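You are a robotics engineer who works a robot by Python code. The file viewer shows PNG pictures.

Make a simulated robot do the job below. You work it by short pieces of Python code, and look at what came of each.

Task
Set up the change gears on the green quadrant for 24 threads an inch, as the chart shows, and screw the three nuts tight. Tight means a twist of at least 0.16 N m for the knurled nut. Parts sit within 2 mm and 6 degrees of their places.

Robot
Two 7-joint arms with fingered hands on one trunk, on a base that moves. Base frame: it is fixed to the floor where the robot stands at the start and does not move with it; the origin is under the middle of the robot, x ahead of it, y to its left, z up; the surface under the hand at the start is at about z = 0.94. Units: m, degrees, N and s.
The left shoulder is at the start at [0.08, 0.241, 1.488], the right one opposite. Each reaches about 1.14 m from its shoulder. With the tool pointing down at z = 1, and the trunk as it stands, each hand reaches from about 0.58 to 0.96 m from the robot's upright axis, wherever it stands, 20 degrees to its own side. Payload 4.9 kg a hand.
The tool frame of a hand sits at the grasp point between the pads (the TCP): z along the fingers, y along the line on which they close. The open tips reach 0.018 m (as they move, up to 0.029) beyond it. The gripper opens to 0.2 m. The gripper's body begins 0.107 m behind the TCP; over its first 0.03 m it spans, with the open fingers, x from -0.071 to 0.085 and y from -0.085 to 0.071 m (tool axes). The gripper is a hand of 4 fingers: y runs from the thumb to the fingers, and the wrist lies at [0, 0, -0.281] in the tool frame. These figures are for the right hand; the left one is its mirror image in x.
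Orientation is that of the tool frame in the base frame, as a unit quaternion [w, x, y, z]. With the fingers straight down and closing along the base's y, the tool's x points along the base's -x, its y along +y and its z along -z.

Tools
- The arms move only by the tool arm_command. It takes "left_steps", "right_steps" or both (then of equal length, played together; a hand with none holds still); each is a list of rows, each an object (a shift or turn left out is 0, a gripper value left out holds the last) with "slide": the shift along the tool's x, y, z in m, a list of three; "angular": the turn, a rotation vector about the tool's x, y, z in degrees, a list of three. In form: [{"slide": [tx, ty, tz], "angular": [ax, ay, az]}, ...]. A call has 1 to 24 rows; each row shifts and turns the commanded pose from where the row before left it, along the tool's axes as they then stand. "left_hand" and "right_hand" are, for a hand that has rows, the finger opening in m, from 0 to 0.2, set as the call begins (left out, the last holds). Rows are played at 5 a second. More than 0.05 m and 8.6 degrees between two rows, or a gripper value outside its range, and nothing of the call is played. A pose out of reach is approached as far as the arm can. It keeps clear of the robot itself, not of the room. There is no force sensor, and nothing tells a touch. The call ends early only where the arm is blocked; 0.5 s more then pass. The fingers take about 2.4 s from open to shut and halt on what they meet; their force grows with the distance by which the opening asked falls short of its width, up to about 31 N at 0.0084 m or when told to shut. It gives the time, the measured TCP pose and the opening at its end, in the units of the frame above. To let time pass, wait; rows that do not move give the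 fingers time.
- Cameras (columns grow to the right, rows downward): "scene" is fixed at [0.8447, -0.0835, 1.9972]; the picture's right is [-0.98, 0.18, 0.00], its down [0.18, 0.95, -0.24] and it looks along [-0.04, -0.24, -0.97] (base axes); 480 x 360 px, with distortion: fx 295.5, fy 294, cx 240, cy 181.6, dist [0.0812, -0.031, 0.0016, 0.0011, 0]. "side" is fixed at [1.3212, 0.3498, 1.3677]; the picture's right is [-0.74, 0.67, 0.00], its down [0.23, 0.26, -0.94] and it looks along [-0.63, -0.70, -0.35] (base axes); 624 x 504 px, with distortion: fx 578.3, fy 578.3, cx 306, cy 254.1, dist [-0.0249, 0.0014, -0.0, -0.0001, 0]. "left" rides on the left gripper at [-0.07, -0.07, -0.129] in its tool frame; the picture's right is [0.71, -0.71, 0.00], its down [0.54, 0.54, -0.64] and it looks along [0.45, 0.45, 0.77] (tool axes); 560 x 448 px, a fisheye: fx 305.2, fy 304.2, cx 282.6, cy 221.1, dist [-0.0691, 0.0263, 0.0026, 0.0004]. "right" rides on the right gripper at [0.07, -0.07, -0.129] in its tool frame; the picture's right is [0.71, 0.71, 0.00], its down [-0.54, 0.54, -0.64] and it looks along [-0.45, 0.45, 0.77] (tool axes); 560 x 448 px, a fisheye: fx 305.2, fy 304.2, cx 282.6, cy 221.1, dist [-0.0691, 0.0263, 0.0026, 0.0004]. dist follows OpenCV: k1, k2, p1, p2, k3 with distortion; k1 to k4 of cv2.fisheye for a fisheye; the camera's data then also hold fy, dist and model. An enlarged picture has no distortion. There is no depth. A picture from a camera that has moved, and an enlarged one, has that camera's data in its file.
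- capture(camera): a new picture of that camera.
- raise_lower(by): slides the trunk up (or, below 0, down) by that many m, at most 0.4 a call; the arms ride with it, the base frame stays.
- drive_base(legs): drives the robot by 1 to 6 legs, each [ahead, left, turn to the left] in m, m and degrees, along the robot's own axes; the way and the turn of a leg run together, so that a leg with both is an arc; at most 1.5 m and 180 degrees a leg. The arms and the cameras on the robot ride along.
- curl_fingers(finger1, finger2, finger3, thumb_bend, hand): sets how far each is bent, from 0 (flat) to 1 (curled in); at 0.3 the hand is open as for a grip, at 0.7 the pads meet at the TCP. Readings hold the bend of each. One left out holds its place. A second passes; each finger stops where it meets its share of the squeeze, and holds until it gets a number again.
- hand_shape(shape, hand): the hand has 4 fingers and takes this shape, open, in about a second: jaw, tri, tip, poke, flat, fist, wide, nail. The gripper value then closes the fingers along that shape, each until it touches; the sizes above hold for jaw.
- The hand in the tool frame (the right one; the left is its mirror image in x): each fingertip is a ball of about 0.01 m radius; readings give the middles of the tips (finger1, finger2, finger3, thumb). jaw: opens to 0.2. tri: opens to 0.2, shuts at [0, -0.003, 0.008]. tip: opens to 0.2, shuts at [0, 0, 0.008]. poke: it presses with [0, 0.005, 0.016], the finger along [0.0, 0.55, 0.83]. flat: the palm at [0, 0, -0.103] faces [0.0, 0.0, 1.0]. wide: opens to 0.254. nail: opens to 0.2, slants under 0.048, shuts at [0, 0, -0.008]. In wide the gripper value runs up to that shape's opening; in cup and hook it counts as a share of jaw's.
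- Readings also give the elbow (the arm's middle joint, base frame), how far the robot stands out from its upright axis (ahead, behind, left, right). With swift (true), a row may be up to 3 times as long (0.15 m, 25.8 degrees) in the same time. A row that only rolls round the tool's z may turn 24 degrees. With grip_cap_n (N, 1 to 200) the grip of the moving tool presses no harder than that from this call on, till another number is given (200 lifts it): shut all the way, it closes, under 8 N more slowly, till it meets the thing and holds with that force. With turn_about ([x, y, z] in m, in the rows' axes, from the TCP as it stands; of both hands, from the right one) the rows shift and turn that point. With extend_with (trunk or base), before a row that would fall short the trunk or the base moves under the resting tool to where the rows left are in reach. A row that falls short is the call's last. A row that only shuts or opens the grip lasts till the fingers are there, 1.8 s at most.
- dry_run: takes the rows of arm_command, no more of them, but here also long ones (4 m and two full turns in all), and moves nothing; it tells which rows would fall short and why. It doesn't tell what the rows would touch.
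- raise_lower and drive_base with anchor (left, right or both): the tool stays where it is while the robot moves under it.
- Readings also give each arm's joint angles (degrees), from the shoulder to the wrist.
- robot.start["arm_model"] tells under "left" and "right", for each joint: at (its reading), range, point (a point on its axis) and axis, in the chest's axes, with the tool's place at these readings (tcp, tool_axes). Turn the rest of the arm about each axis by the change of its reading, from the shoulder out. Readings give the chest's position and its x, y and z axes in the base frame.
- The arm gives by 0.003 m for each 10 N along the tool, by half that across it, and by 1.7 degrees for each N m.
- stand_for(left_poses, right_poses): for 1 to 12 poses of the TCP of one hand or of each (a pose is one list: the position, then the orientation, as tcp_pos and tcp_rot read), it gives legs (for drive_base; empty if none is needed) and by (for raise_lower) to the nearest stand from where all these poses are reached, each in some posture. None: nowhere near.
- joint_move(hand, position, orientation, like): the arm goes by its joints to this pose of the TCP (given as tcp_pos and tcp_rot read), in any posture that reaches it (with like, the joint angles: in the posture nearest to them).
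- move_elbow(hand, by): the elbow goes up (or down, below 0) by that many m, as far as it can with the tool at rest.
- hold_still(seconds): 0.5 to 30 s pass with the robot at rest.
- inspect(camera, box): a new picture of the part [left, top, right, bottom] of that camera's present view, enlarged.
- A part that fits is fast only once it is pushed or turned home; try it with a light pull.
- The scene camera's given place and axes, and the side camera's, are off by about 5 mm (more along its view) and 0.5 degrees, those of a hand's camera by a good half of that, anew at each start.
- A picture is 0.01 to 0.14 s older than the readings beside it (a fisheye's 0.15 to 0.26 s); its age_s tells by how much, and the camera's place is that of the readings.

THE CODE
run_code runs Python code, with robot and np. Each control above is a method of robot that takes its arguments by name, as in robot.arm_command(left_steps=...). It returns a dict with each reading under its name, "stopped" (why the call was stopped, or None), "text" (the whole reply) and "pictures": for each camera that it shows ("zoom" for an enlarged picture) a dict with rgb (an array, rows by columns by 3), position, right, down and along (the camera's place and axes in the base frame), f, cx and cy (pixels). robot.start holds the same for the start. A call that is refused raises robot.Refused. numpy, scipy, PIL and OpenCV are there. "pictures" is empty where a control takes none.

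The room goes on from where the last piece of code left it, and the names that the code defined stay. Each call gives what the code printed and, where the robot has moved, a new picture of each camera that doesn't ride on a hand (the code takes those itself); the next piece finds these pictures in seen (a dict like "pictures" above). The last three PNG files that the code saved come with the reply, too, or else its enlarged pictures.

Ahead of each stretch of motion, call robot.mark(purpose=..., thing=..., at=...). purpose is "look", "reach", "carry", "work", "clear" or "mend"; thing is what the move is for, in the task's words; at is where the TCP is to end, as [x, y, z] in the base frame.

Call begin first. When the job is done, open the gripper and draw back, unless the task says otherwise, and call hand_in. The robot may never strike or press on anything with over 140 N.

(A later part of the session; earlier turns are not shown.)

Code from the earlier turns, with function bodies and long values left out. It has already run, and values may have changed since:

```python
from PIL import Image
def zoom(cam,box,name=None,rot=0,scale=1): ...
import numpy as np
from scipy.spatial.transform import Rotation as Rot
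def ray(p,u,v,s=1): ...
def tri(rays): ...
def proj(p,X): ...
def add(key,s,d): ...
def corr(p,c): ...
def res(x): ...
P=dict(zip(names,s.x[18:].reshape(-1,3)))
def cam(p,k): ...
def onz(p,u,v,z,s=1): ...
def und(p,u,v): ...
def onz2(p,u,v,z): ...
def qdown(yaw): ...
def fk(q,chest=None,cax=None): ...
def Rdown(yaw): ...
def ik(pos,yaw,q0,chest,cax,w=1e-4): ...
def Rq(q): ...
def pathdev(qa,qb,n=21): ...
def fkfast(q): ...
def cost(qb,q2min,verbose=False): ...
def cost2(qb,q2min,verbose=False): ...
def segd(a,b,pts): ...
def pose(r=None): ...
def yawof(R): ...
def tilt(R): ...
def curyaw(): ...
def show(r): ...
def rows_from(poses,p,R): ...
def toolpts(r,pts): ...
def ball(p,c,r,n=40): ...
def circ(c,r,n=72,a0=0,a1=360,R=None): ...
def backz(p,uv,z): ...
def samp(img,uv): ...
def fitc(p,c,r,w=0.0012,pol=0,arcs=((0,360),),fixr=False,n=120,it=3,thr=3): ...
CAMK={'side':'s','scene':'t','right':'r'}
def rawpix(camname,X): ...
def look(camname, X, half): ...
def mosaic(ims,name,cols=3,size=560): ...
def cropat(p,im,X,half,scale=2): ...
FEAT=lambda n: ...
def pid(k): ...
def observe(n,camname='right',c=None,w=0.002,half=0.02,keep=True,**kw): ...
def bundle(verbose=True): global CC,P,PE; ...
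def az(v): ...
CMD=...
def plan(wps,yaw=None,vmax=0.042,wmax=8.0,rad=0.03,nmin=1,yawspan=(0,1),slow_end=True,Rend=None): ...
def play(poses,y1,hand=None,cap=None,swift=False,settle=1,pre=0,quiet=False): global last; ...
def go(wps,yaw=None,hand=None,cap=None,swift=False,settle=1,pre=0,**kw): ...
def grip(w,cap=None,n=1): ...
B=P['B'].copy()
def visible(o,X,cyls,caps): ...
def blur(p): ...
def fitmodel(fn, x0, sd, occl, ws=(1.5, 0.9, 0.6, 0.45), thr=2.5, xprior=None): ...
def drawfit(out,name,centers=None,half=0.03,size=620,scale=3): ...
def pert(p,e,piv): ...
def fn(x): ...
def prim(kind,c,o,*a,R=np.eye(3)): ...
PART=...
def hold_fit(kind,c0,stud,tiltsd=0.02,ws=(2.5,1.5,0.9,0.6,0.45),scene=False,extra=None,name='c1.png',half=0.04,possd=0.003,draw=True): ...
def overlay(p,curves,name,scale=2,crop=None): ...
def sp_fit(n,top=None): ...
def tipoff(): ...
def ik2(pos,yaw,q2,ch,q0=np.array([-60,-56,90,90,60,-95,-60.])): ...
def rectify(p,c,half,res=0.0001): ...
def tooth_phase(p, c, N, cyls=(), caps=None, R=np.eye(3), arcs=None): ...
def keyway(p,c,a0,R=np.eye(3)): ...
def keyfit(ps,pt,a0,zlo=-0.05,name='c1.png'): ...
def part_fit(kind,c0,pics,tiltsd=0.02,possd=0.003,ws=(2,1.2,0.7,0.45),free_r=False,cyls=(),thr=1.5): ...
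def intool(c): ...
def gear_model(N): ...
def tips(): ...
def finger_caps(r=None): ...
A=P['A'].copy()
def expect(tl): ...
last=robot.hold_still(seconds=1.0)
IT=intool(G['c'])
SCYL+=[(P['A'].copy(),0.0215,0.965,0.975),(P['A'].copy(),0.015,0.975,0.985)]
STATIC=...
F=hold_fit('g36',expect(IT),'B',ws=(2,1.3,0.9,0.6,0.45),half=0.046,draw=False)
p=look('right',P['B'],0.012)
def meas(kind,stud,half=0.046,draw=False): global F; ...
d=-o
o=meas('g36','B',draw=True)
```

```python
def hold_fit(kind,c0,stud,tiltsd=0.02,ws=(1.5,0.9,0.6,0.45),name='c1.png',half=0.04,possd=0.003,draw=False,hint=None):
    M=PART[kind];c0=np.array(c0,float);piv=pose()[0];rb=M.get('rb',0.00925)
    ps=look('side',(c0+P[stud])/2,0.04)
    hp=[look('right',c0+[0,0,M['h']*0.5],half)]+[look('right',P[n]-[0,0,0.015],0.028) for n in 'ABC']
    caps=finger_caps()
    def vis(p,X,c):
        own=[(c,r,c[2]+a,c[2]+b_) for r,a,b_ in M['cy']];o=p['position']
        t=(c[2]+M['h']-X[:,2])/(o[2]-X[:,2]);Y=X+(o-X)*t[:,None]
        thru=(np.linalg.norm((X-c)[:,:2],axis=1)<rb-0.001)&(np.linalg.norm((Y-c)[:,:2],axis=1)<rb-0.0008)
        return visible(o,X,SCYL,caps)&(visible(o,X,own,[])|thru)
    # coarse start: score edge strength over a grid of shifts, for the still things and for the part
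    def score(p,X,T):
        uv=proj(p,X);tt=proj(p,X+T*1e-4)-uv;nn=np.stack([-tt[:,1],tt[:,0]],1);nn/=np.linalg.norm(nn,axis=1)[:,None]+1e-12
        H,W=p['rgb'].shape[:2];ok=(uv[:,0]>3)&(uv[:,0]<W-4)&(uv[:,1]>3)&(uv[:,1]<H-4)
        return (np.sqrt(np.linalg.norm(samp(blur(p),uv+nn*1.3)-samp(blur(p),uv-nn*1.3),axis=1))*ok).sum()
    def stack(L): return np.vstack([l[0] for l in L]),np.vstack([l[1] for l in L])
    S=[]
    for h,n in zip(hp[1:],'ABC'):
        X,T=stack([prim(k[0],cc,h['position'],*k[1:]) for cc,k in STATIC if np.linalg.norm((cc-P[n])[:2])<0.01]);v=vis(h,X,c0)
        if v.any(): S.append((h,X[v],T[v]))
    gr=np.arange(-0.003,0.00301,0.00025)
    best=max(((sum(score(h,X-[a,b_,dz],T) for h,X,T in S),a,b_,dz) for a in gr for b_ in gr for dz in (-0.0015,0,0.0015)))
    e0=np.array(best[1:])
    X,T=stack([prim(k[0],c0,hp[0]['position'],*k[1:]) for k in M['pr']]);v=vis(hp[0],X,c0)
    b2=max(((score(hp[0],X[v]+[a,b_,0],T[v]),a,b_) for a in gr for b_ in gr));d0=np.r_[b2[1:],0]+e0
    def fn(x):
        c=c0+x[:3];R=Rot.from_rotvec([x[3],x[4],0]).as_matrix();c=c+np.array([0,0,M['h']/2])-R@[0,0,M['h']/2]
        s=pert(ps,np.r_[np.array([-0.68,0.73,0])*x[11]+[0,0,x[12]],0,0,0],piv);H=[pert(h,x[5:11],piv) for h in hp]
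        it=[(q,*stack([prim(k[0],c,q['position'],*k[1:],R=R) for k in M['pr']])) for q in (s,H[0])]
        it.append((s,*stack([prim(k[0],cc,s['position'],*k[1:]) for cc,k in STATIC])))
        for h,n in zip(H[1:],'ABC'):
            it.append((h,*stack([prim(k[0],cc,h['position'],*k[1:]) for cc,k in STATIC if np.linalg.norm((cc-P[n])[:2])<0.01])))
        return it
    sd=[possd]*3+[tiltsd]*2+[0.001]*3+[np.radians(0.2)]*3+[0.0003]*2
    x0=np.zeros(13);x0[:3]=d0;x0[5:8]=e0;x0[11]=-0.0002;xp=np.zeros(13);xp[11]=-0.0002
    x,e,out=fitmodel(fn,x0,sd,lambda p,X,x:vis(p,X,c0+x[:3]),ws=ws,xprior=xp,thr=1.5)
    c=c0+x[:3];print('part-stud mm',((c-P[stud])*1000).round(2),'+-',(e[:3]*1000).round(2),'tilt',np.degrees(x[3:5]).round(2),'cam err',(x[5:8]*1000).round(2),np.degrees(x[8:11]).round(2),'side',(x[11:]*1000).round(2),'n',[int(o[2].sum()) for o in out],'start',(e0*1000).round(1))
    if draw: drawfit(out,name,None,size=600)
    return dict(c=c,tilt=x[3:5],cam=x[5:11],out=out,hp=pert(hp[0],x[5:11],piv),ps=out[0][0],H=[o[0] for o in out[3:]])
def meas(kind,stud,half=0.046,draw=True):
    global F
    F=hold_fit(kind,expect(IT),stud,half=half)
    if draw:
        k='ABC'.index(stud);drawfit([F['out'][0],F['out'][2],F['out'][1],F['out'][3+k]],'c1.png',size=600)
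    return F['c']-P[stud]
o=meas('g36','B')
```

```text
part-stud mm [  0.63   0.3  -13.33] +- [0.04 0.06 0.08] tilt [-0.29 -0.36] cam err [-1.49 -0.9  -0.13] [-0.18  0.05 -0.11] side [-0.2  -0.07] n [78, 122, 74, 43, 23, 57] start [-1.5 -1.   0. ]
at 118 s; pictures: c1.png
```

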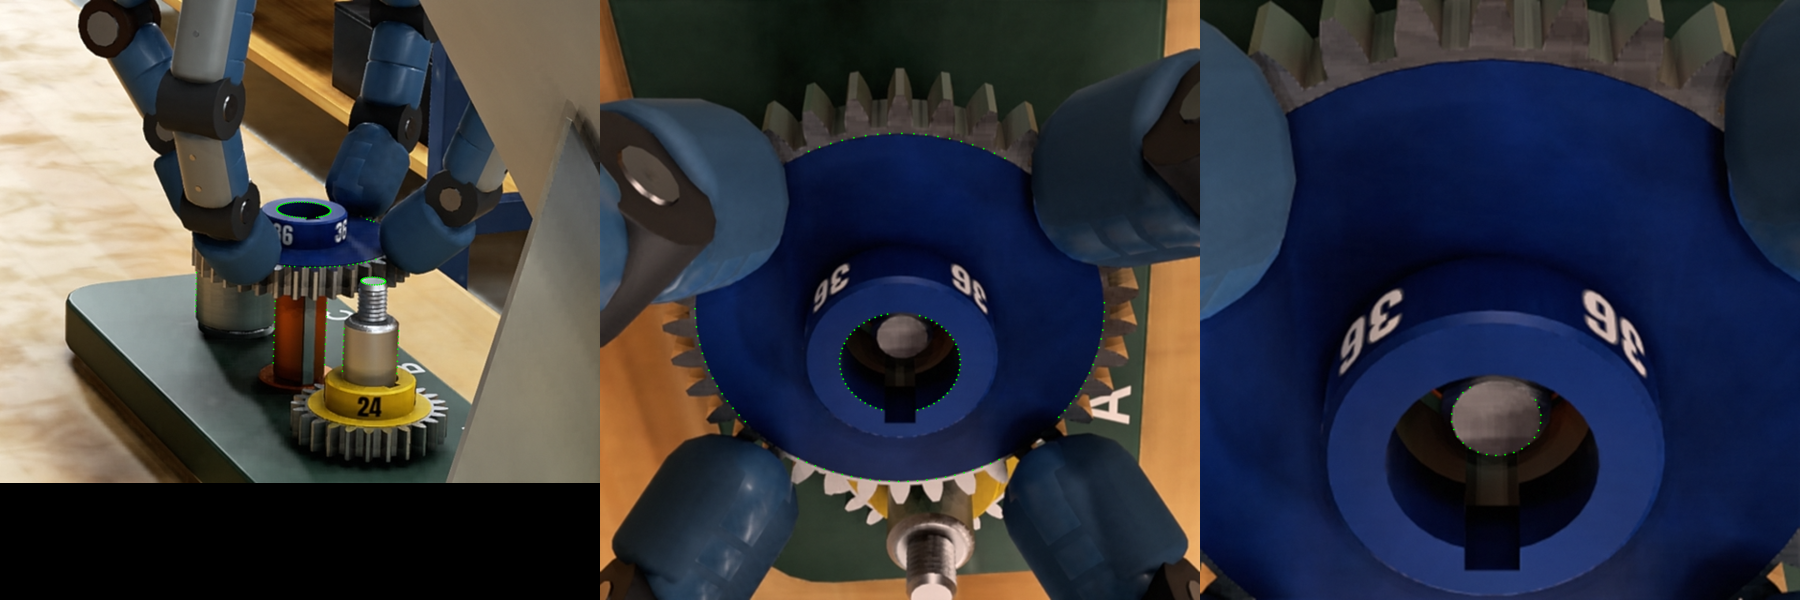

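```python
go([CMD['p']+[-0.0004,-0.0002,-0.006]],vmax=0.002,settle=2);o=meas('g36','B')
```

```text
7 rows t 119.8 pos [ 0.5186 -0.3976  1.026 ] err [-1.3  0.  -0.7] rot err [-0.07 -0.36  0.23] w 0.0604 q [1.8, -51.4, 63.1, 134.5, 44.9, -100.4, -76.0] elbow [0.1418, -0.5756, 1.2586]
part-stud mm [  0.21   0.6  -19.44] +- [0.04 0.05 0.07] tilt [-0.2  -0.58] cam err [-0.9  -0.91  0.35] [-0.09 -0.05 -0.02] side [-0.18 -0.13] n [72, 130, 105, 46, 30, 56] start [-0.7 -0.7  0. ]
at 120 s; pictures: scene, side, c1.png
```

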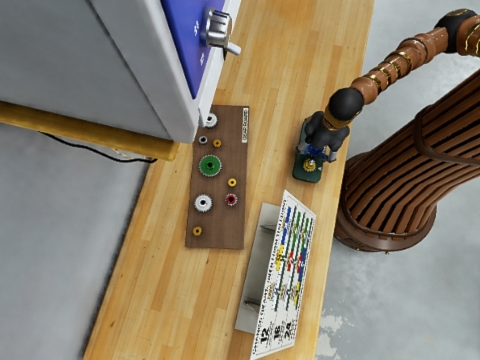

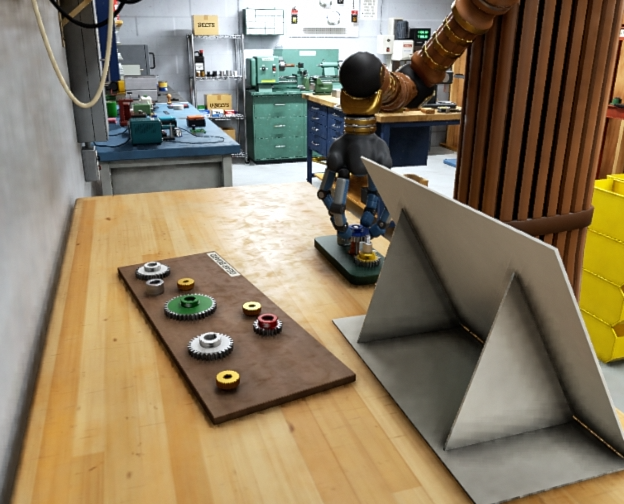

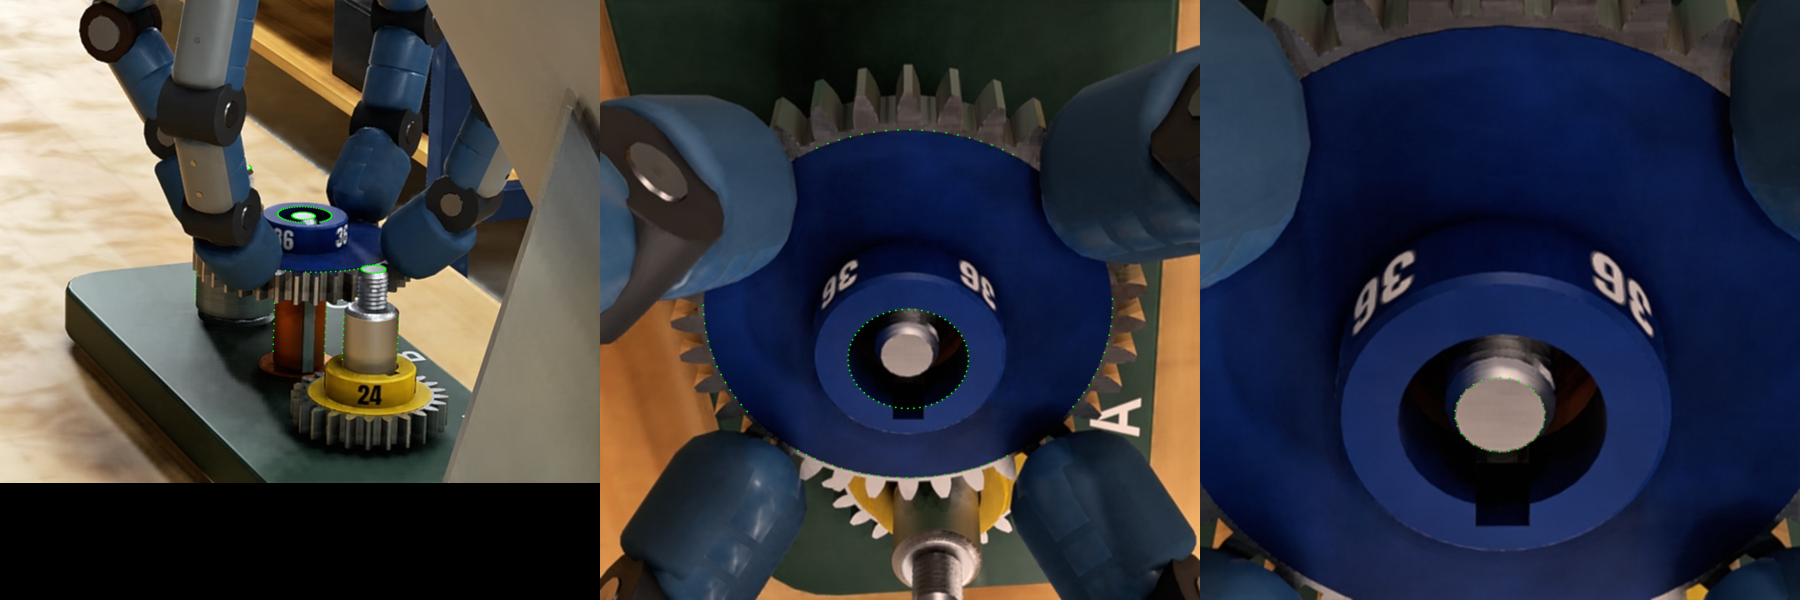

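```python
import inspect as _i
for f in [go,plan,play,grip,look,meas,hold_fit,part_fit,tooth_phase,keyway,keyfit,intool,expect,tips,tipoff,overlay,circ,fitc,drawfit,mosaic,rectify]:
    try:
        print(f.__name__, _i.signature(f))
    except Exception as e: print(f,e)
print(CMD, pose()[0], curyaw())
print({k:v for k,v in last.items() if k not in('pictures','text')})
print(PART)
print(len(STATIC), STATIC[:3], SCYL)
p1=look('side',B+np.array([0,0,-0.02]),0.09)
p2=look('scene',B+np.array([0,0,-0.02]),0.11)
from PIL import Image
Image.fromarray(p1['rgb']).save('a.png'); Image.fromarray(p2['rgb']).save('b.png')
```

```text
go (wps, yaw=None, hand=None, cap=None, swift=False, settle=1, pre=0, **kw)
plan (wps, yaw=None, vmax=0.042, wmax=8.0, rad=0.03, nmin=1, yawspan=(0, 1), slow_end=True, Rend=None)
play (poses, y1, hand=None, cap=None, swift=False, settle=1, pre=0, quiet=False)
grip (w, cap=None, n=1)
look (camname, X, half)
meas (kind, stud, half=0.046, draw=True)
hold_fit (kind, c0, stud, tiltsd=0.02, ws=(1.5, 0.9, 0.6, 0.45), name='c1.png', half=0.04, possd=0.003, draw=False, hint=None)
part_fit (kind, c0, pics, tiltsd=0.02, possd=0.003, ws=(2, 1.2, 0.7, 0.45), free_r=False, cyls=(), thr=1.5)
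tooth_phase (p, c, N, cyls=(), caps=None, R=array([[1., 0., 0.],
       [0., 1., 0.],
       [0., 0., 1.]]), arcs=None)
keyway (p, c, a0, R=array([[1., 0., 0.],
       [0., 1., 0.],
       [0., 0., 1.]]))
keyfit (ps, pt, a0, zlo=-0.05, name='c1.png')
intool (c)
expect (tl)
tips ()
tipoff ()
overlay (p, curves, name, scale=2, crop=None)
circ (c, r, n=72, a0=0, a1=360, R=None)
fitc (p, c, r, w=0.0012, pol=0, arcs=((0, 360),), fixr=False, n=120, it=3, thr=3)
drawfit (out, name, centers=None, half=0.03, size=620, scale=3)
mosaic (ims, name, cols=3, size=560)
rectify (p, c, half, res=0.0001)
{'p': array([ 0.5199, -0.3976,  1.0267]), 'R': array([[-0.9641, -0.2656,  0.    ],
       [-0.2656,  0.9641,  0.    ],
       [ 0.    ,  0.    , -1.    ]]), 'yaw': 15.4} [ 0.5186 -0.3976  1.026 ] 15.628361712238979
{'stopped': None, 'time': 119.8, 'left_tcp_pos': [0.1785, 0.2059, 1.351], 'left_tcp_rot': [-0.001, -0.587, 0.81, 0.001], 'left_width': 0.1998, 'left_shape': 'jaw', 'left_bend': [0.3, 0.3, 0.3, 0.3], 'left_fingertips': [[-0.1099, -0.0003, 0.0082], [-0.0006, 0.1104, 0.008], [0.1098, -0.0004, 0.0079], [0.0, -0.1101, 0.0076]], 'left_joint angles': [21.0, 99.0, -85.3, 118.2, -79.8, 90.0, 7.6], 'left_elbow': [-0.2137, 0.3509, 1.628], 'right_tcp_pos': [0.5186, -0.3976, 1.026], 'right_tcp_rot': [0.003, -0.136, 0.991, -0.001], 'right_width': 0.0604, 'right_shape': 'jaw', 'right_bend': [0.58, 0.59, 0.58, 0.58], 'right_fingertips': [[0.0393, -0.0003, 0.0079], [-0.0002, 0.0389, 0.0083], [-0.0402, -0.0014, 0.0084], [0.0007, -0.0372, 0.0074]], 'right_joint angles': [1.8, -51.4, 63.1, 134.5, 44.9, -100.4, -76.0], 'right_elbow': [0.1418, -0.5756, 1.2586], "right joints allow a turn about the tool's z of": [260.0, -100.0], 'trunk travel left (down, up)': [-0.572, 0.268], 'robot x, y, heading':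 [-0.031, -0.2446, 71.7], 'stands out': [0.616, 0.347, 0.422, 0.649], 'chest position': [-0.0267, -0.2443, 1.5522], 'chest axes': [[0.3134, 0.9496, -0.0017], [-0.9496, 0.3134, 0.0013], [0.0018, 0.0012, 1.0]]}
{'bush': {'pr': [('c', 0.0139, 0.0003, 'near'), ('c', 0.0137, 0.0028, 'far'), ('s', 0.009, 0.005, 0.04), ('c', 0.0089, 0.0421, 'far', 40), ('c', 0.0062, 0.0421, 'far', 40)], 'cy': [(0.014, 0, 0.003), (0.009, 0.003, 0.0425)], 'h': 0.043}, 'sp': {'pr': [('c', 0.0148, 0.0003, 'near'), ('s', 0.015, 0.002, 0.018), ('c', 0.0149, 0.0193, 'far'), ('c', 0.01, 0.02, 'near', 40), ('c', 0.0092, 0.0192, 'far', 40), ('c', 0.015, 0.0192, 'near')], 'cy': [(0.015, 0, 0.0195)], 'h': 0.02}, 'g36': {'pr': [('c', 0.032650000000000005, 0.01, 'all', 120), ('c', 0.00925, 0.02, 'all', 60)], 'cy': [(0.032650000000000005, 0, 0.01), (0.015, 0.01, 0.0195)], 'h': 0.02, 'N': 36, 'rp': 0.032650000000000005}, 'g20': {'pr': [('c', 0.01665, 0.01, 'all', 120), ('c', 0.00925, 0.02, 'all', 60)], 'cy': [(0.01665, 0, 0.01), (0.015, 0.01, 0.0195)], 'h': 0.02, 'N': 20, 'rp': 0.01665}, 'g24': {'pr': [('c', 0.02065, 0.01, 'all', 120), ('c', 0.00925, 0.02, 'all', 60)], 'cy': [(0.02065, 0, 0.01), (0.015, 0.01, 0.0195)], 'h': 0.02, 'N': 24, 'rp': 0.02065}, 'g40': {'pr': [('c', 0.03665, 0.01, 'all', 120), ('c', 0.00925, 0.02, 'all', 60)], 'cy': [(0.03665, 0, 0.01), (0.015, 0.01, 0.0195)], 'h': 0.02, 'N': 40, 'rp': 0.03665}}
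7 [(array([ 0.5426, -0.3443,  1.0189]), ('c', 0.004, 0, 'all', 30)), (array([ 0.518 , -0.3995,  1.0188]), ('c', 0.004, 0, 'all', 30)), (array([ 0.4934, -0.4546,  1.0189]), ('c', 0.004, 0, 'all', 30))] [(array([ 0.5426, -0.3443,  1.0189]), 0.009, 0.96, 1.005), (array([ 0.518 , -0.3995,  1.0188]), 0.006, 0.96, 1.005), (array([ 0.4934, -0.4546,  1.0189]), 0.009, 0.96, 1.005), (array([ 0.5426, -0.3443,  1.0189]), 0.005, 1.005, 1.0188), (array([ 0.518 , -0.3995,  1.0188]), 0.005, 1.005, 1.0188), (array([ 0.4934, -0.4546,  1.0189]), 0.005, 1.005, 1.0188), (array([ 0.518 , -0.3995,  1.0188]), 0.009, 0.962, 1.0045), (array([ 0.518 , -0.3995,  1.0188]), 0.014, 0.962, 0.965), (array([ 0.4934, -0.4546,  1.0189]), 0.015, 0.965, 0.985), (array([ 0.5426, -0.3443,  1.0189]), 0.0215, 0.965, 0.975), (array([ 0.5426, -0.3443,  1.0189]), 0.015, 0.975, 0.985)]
at 120 s; pictures: a.png, b.png
```

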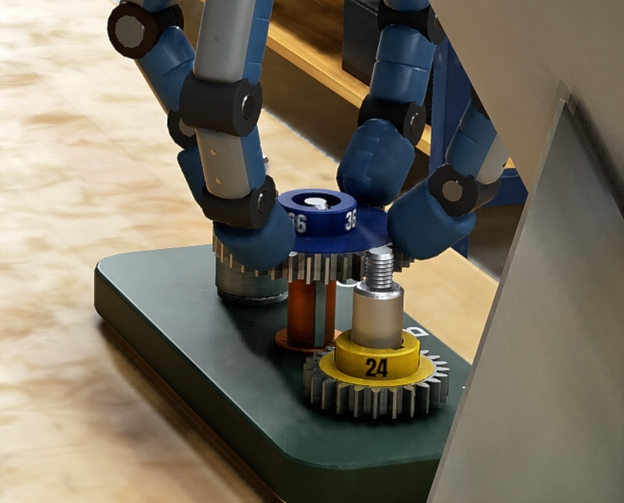

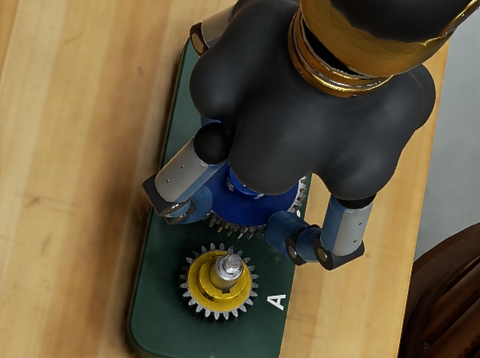

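```python
p0=CMD['p'].copy()
robot.mark(purpose='carry',thing='36 gear',at=[0.518,-0.398,0.992])
go([p0+np.array([0,0,-0.0205])],yaw=21.8,vmax=0.004,yawspan=(0.4,1.0))
print(pose()[0],curyaw(),last['right_width'],last['right_fingertips'])
d=meas('g36',B)
print(d)
p1=look('side',(A+B)/2+np.array([0,0,-0.04]),0.055)
p2=look('scene',(A+B)/2+np.array([0,0,-0.04]),0.06)
Image.fromarray(p1['rgb']).save('a.png'); Image.fromarray(p2['rgb']).resize((960,720),Image.LANCZOS).save('b.png')
```

```text
9 rows t 121.7 pos [ 0.5176 -0.3978  1.0043] err [-2.3 -0.2 -1.9] rot err [ 0.04 -0.23  0.1 ] w 0.0604 q [1.6, -52.3, 60.6, 132.2, 44.0, -96.7, -82.1] elbow [0.1421, -0.5803, 1.2641]
[ 0.5176 -0.3978  1.0043] 21.90086852288856 0.0604 [[0.0393, -0.0003, 0.0079], [-0.0002, 0.0389, 0.0083], [-0.0402, -0.0014, 0.0084], [0.0007, -0.0372, 0.0074]]
Traceback (most recent call last):
  File "code80", line 6, in <module>
    d=meas('g36',B)
  File "code77", line 43, in meas
    F=hold_fit(kind,expect(IT),stud,half=half)
  File "code77", line 4, in hold_fit
    ps=look('side',(c0+P[stud])/2,0.04)
                       ~^^^^^^
TypeError: unhashable type: 'numpy.ndarray'
at 122 s; pictures: scene, side
```

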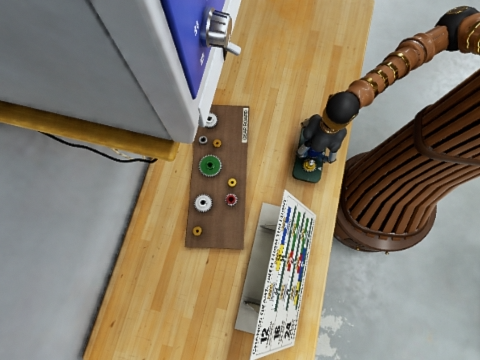

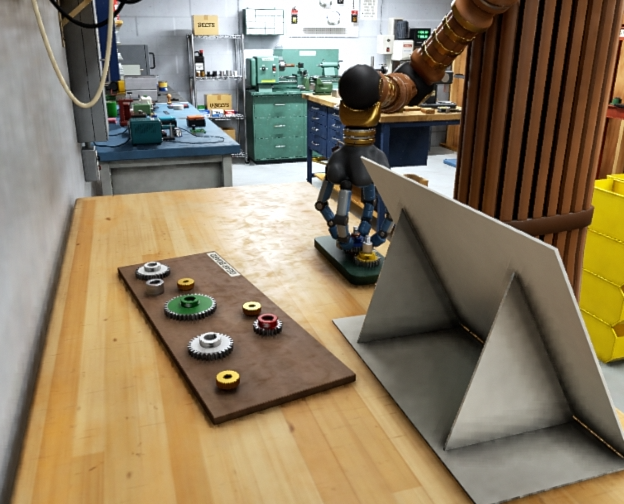

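```python
d=meas('g36','B')
print(d)
p1=look('side',(A+B)/2+np.array([0,0,-0.04]),0.045)
p2=look('scene',(A+B)/2+np.array([0,0,-0.04]),0.055)
Image.fromarray(p1['rgb']).resize((1248,1008),Image.LANCZOS).save('a.png'); Image.fromarray(p2['rgb']).resize((960,720),Image.LANCZOS).save('b.png')
```

```text
part-stud mm [  0.21  -0.17 -40.95] +- [0.05 0.07 0.09] tilt [ 0.12 -0.67] cam err [-1.64 -0.81  0.23] [ 0.1  -0.06 -0.4 ] side [-0.22 -0.02] n [38, 109, 77, 41, 34, 53] start [-1.5 -0.7  0. ]
[ 0.0002 -0.0002 -0.041 ]
at 122 s; pictures: c1.png, a.png, b.png
```

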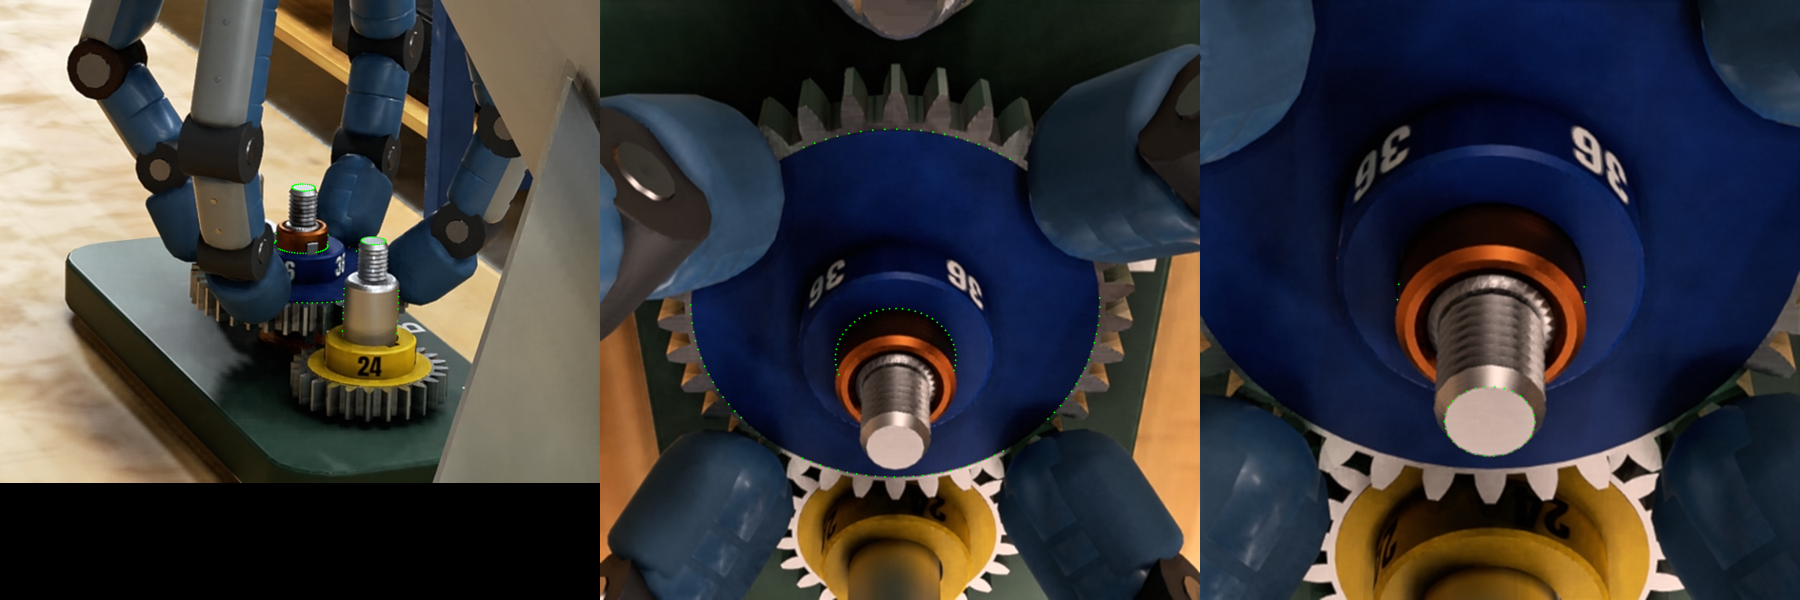

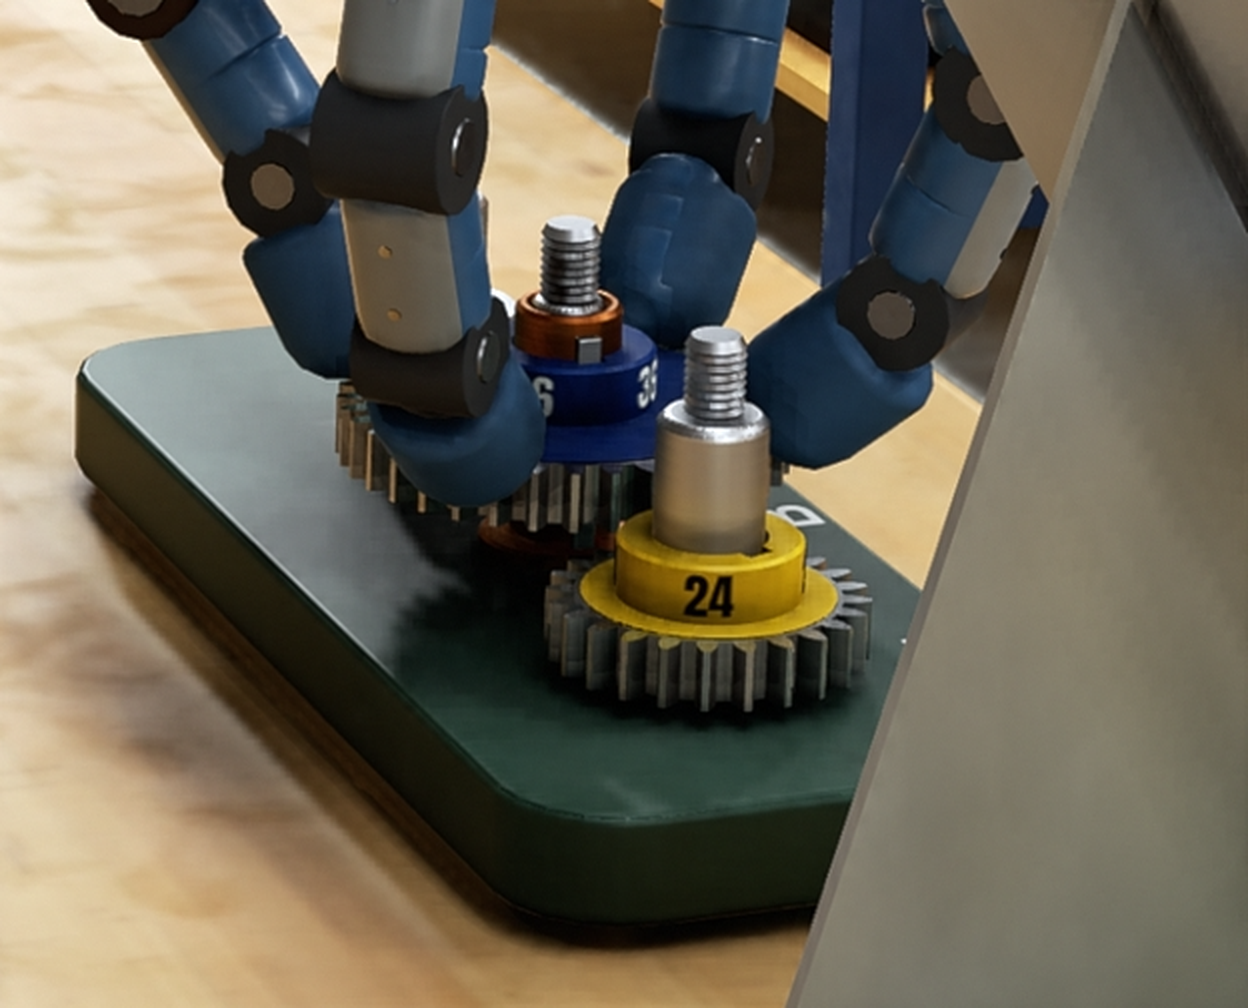

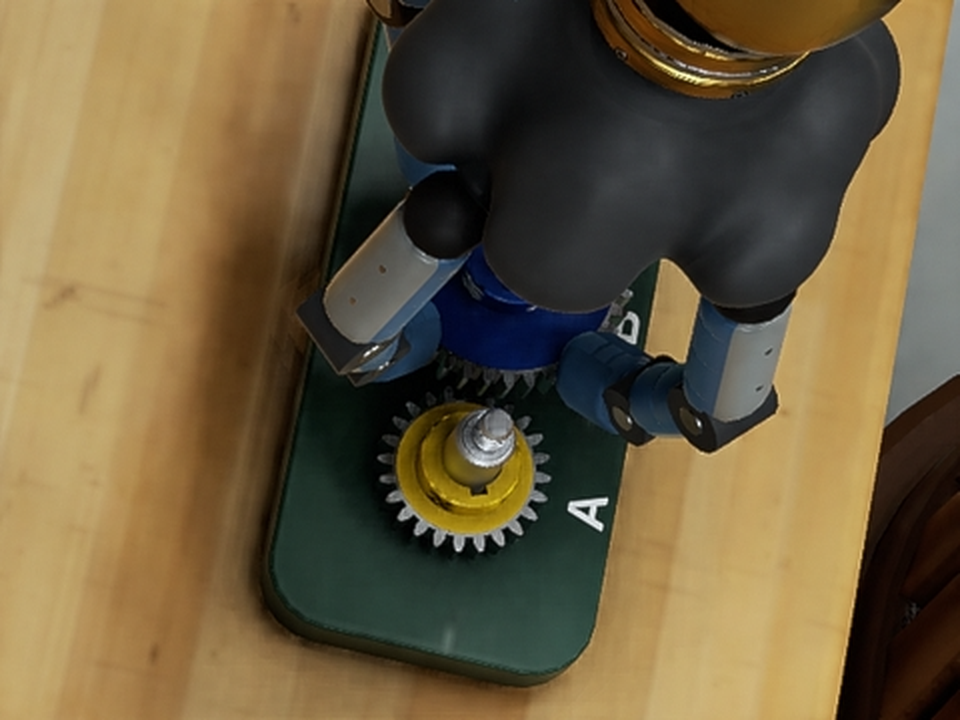

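```python
p0=CMD['p'].copy(); z0=pose()[0][2]
go([p0+np.array([0,0,-0.0065])],vmax=0.0035)
dz=pose()[0][2]-z0
print('dz',dz)
if dz<-0.0052:
    go([p0+np.array([0,0,-0.0140])],vmax=0.0035)
    print('dz',pose()[0][2]-z0)
d=meas('g36','B'); print(d,last['right_width'],last['right_fingertips'])
p1=look('side',(A+B)/2+np.array([0,0,-0.04]),0.05)
Image.fromarray(p1['rgb']).resize((1248,1008),Image.LANCZOS).save('a.png')
```

```text
3 rows t 122.4 pos [ 0.5188 -0.3979  0.9977] err [-1.1 -0.3 -2. ] rot err [ 0.04 -0.23  0.1 ] w 0.0604 q [1.6, -52.2, 59.9, 131.6, 43.5, -96.1, -82.3] elbow [0.1434, -0.5791, 1.2617]
dz -0.006599999999999939
4 rows t 123.3 pos [ 0.5197 -0.3981  0.9917] err [-0.2 -0.5 -0.5] rot err [ 0.04 -0.23  0.1 ] w 0.0604 q [1.7, -52.1, 59.3, 130.9, 43.0, -95.3, -82.5] elbow [0.1397, -0.579, 1.2636]
dz -0.012599999999999945
part-stud mm [  0.87   0.35 -53.43] +- [0.06 0.07 0.09] tilt [ 0.19 -0.51] cam err [-0.95  1.11 -0.23] [-0.2   0.02  0.03] side [-0.18 -0.03] n [32, 82, 92, 46, 42, 57] start [-1.  1.  0.]
[ 0.0009  0.0003 -0.0534] 0.0604 [[0.0393, -0.0003, 0.0079], [-0.0002, 0.0389, 0.0083], [-0.0397, -0.0012, 0.0076], [0.0007, -0.0372, 0.0074]]
at 123 s; pictures: scene, side, c1.png, a.png
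```

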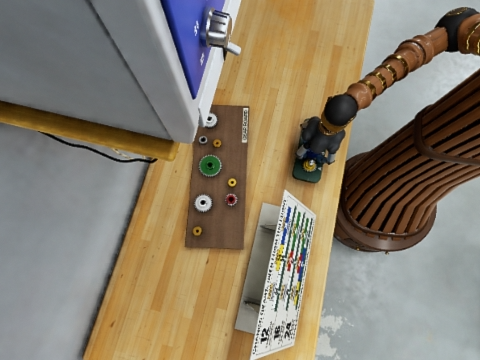

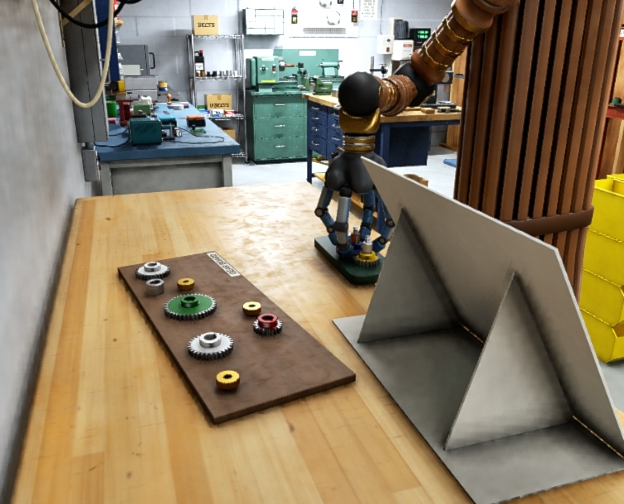

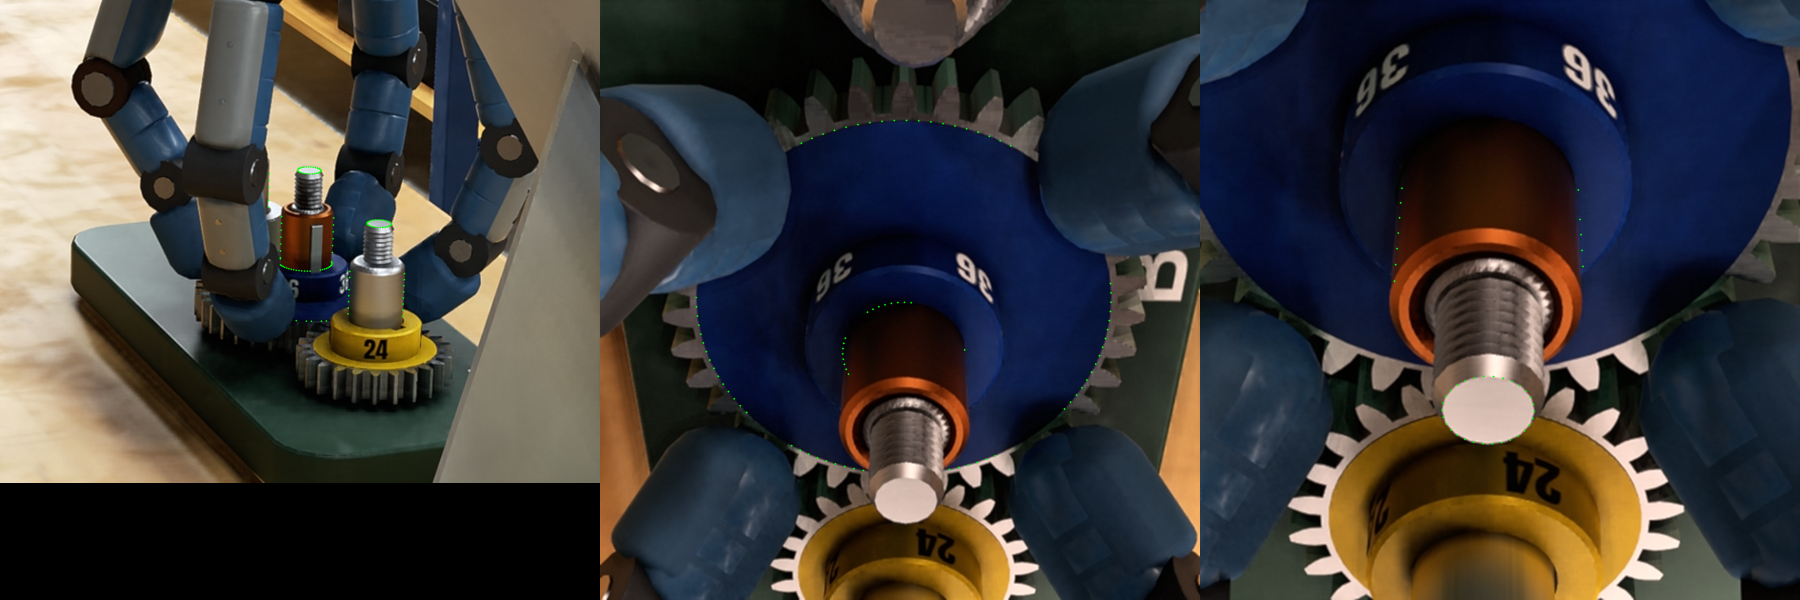

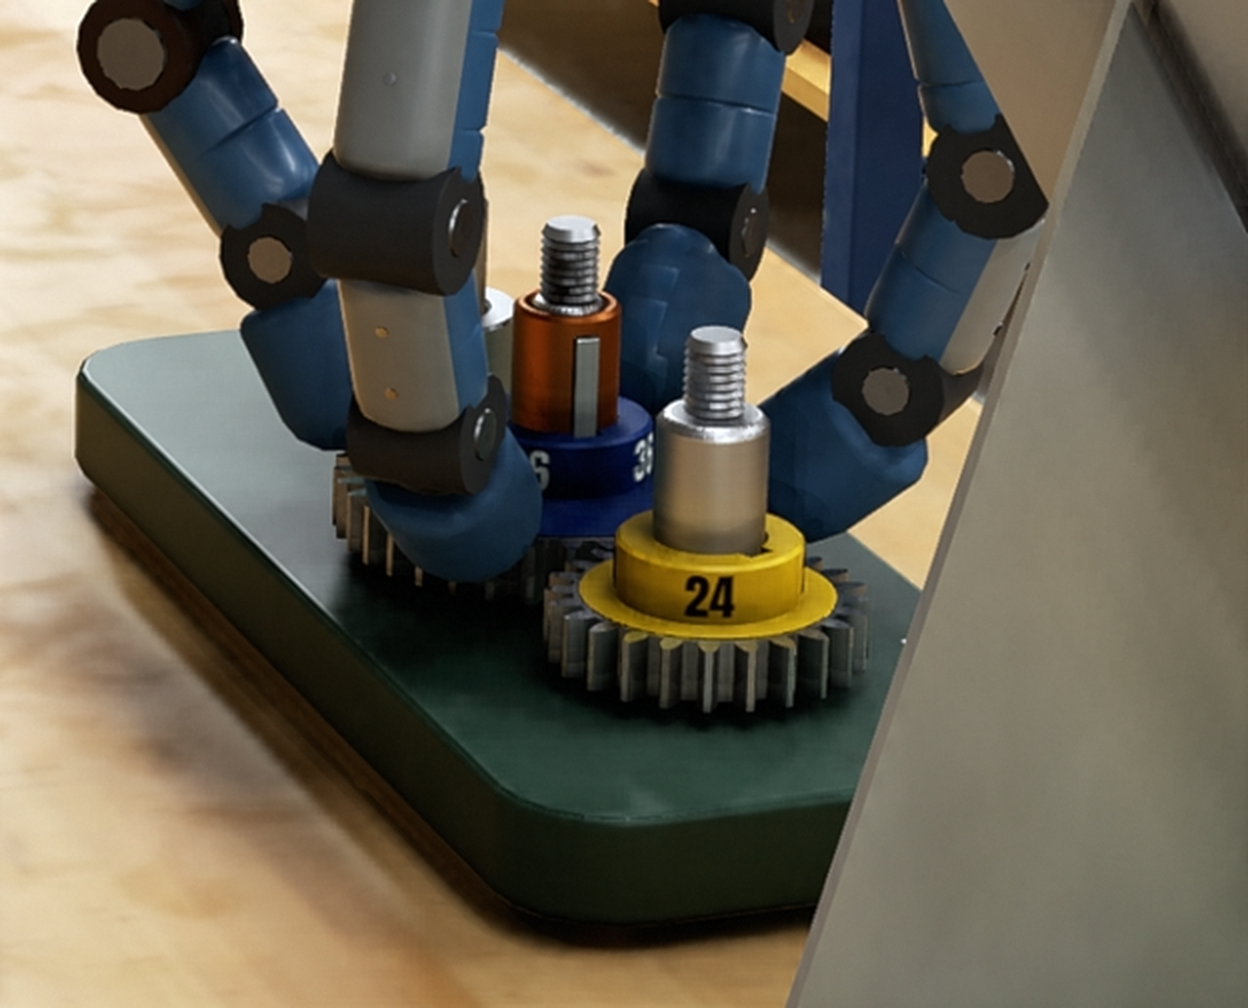

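```python
ims=[]
for k in ['sp1','g20','g40','n1','n2','n3']:
    c=np.array(P[k]); print(k,c)
    for cam in ['side','scene']:
        p=look(cam,c,0.05)
        overlay(p,[circ(c,0.015)],'t.png',scale=1)
        ims.append(np.array(Image.open('t.png').convert('RGB')))
W=400;H=320
M=np.zeros((H*3,W*4,3),np.uint8)
for i,im in enumerate(ims):
    M[(i//4)*H:(i//4+1)*H,(i%4)*W:(i%4+1)*W]=np.array(Image.fromarray(im).resize((W,H),Image.LANCZOS))
Image.fromarray(M).save('a.png')
```

```text
sp1 [ 0.9016 -0.5119  0.9719]
Traceback (most recent call last):
  File "code83", line 6, in <module>
    p=look(cam,c,0.05)
  File "code21", line 41, in look
    uv=rawpix(camname,np.array([X]+[X+half*np.array(d) for d in [(1,0,0),(0,1,0),(0,0,1)]]))
  File "code21", line 33, in rawpix
    p=robot.capture(camera=camname)['pictures'][camname];p=cam(p,CAMK[camname])
                                                           ~~~^^^^^^^^^^^^^^^^^
TypeError: 'str' object is not callable
at 123 s; pictures: none, as the robot has not moved
```

```python
import gc,types,dis
print([ (f.__name__,f.__code__.co_filename) for f in gc.get_objects() if isinstance(f,types.FunctionType) and f.__name__=='cam'])
print(CAMK)
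G=globals()
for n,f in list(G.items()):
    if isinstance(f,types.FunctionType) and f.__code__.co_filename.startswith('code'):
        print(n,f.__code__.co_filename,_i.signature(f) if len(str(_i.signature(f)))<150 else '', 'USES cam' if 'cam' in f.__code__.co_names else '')
dis.dis(rawpix); dis.dis(look); dis.dis(proj)
```

```text
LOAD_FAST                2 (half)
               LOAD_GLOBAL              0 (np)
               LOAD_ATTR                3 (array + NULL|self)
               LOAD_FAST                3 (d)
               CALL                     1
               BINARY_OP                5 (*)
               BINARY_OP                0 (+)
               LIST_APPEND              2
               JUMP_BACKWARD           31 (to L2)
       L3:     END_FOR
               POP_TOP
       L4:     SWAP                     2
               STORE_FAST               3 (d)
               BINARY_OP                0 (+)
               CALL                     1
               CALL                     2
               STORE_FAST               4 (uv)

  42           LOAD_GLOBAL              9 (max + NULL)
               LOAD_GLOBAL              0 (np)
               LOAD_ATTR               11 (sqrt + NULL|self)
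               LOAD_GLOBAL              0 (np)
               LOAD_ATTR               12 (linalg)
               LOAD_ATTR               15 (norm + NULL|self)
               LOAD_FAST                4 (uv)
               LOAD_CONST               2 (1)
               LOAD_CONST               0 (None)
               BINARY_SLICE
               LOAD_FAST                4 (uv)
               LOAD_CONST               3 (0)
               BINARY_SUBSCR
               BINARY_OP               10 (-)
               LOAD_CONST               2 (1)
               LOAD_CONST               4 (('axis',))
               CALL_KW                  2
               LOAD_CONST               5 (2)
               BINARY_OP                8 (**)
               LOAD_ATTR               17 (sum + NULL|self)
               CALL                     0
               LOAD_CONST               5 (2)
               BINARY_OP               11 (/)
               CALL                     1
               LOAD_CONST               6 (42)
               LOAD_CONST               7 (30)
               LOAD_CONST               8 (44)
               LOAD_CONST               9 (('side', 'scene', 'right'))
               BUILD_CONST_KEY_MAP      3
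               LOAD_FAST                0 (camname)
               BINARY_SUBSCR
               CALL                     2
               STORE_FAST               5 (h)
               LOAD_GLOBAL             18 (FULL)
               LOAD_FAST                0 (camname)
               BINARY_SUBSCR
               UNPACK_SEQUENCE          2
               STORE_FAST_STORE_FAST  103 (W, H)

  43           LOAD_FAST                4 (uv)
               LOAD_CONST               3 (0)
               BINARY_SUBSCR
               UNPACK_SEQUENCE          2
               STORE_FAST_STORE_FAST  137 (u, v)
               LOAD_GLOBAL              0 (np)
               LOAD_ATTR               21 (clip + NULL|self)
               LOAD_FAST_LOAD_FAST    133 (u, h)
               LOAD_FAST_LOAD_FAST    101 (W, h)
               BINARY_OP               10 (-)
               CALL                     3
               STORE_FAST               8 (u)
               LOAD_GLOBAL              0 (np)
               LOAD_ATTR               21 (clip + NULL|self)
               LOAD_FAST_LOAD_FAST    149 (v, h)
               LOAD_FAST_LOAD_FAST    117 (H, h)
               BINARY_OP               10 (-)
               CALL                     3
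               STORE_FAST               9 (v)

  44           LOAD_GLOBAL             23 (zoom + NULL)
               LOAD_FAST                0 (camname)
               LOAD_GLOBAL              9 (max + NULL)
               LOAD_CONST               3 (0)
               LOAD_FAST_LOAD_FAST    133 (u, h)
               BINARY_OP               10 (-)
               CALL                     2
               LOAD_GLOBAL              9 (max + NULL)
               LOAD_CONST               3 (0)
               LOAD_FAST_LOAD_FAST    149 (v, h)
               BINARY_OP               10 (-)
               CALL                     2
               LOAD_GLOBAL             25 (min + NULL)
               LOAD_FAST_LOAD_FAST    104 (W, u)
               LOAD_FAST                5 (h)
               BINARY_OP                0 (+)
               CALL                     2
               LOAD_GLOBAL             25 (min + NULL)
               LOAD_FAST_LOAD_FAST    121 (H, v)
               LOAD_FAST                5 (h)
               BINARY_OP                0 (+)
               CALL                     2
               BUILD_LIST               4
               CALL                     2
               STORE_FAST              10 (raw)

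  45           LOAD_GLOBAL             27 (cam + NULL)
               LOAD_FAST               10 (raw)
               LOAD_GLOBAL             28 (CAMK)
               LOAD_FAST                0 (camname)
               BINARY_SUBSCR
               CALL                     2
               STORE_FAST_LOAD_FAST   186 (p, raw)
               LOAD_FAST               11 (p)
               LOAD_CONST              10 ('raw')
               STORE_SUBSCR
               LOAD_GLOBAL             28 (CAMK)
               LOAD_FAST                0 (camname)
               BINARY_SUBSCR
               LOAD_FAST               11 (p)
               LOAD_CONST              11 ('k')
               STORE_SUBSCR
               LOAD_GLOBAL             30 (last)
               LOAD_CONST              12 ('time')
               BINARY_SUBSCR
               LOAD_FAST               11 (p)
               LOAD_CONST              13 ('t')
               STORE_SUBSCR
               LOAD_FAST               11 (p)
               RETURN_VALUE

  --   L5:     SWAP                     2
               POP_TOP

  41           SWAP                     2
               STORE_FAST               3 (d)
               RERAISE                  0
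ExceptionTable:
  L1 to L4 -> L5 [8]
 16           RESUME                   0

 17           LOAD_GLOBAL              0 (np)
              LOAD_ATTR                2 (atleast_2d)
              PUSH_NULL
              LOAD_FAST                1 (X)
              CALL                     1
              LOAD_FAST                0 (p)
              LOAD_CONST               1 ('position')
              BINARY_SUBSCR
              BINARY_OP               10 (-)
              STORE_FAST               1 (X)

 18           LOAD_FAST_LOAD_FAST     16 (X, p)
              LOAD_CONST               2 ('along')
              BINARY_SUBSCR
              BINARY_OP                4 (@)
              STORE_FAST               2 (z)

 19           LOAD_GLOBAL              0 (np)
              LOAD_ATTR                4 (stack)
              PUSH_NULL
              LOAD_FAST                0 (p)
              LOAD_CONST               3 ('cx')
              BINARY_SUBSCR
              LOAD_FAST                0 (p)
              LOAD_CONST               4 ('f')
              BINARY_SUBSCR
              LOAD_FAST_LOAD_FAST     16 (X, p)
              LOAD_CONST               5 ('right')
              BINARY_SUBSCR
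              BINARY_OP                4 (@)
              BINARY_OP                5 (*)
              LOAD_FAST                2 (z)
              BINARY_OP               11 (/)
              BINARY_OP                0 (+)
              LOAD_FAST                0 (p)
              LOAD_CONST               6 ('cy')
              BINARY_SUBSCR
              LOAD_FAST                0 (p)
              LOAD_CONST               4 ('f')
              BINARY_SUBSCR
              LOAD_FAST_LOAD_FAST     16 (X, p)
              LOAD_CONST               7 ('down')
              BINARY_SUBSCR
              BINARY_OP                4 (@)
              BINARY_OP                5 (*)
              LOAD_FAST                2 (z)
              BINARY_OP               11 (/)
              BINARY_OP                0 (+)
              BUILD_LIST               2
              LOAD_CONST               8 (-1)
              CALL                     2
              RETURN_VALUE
at 123 s; pictures: none, as the robot has not moved
```

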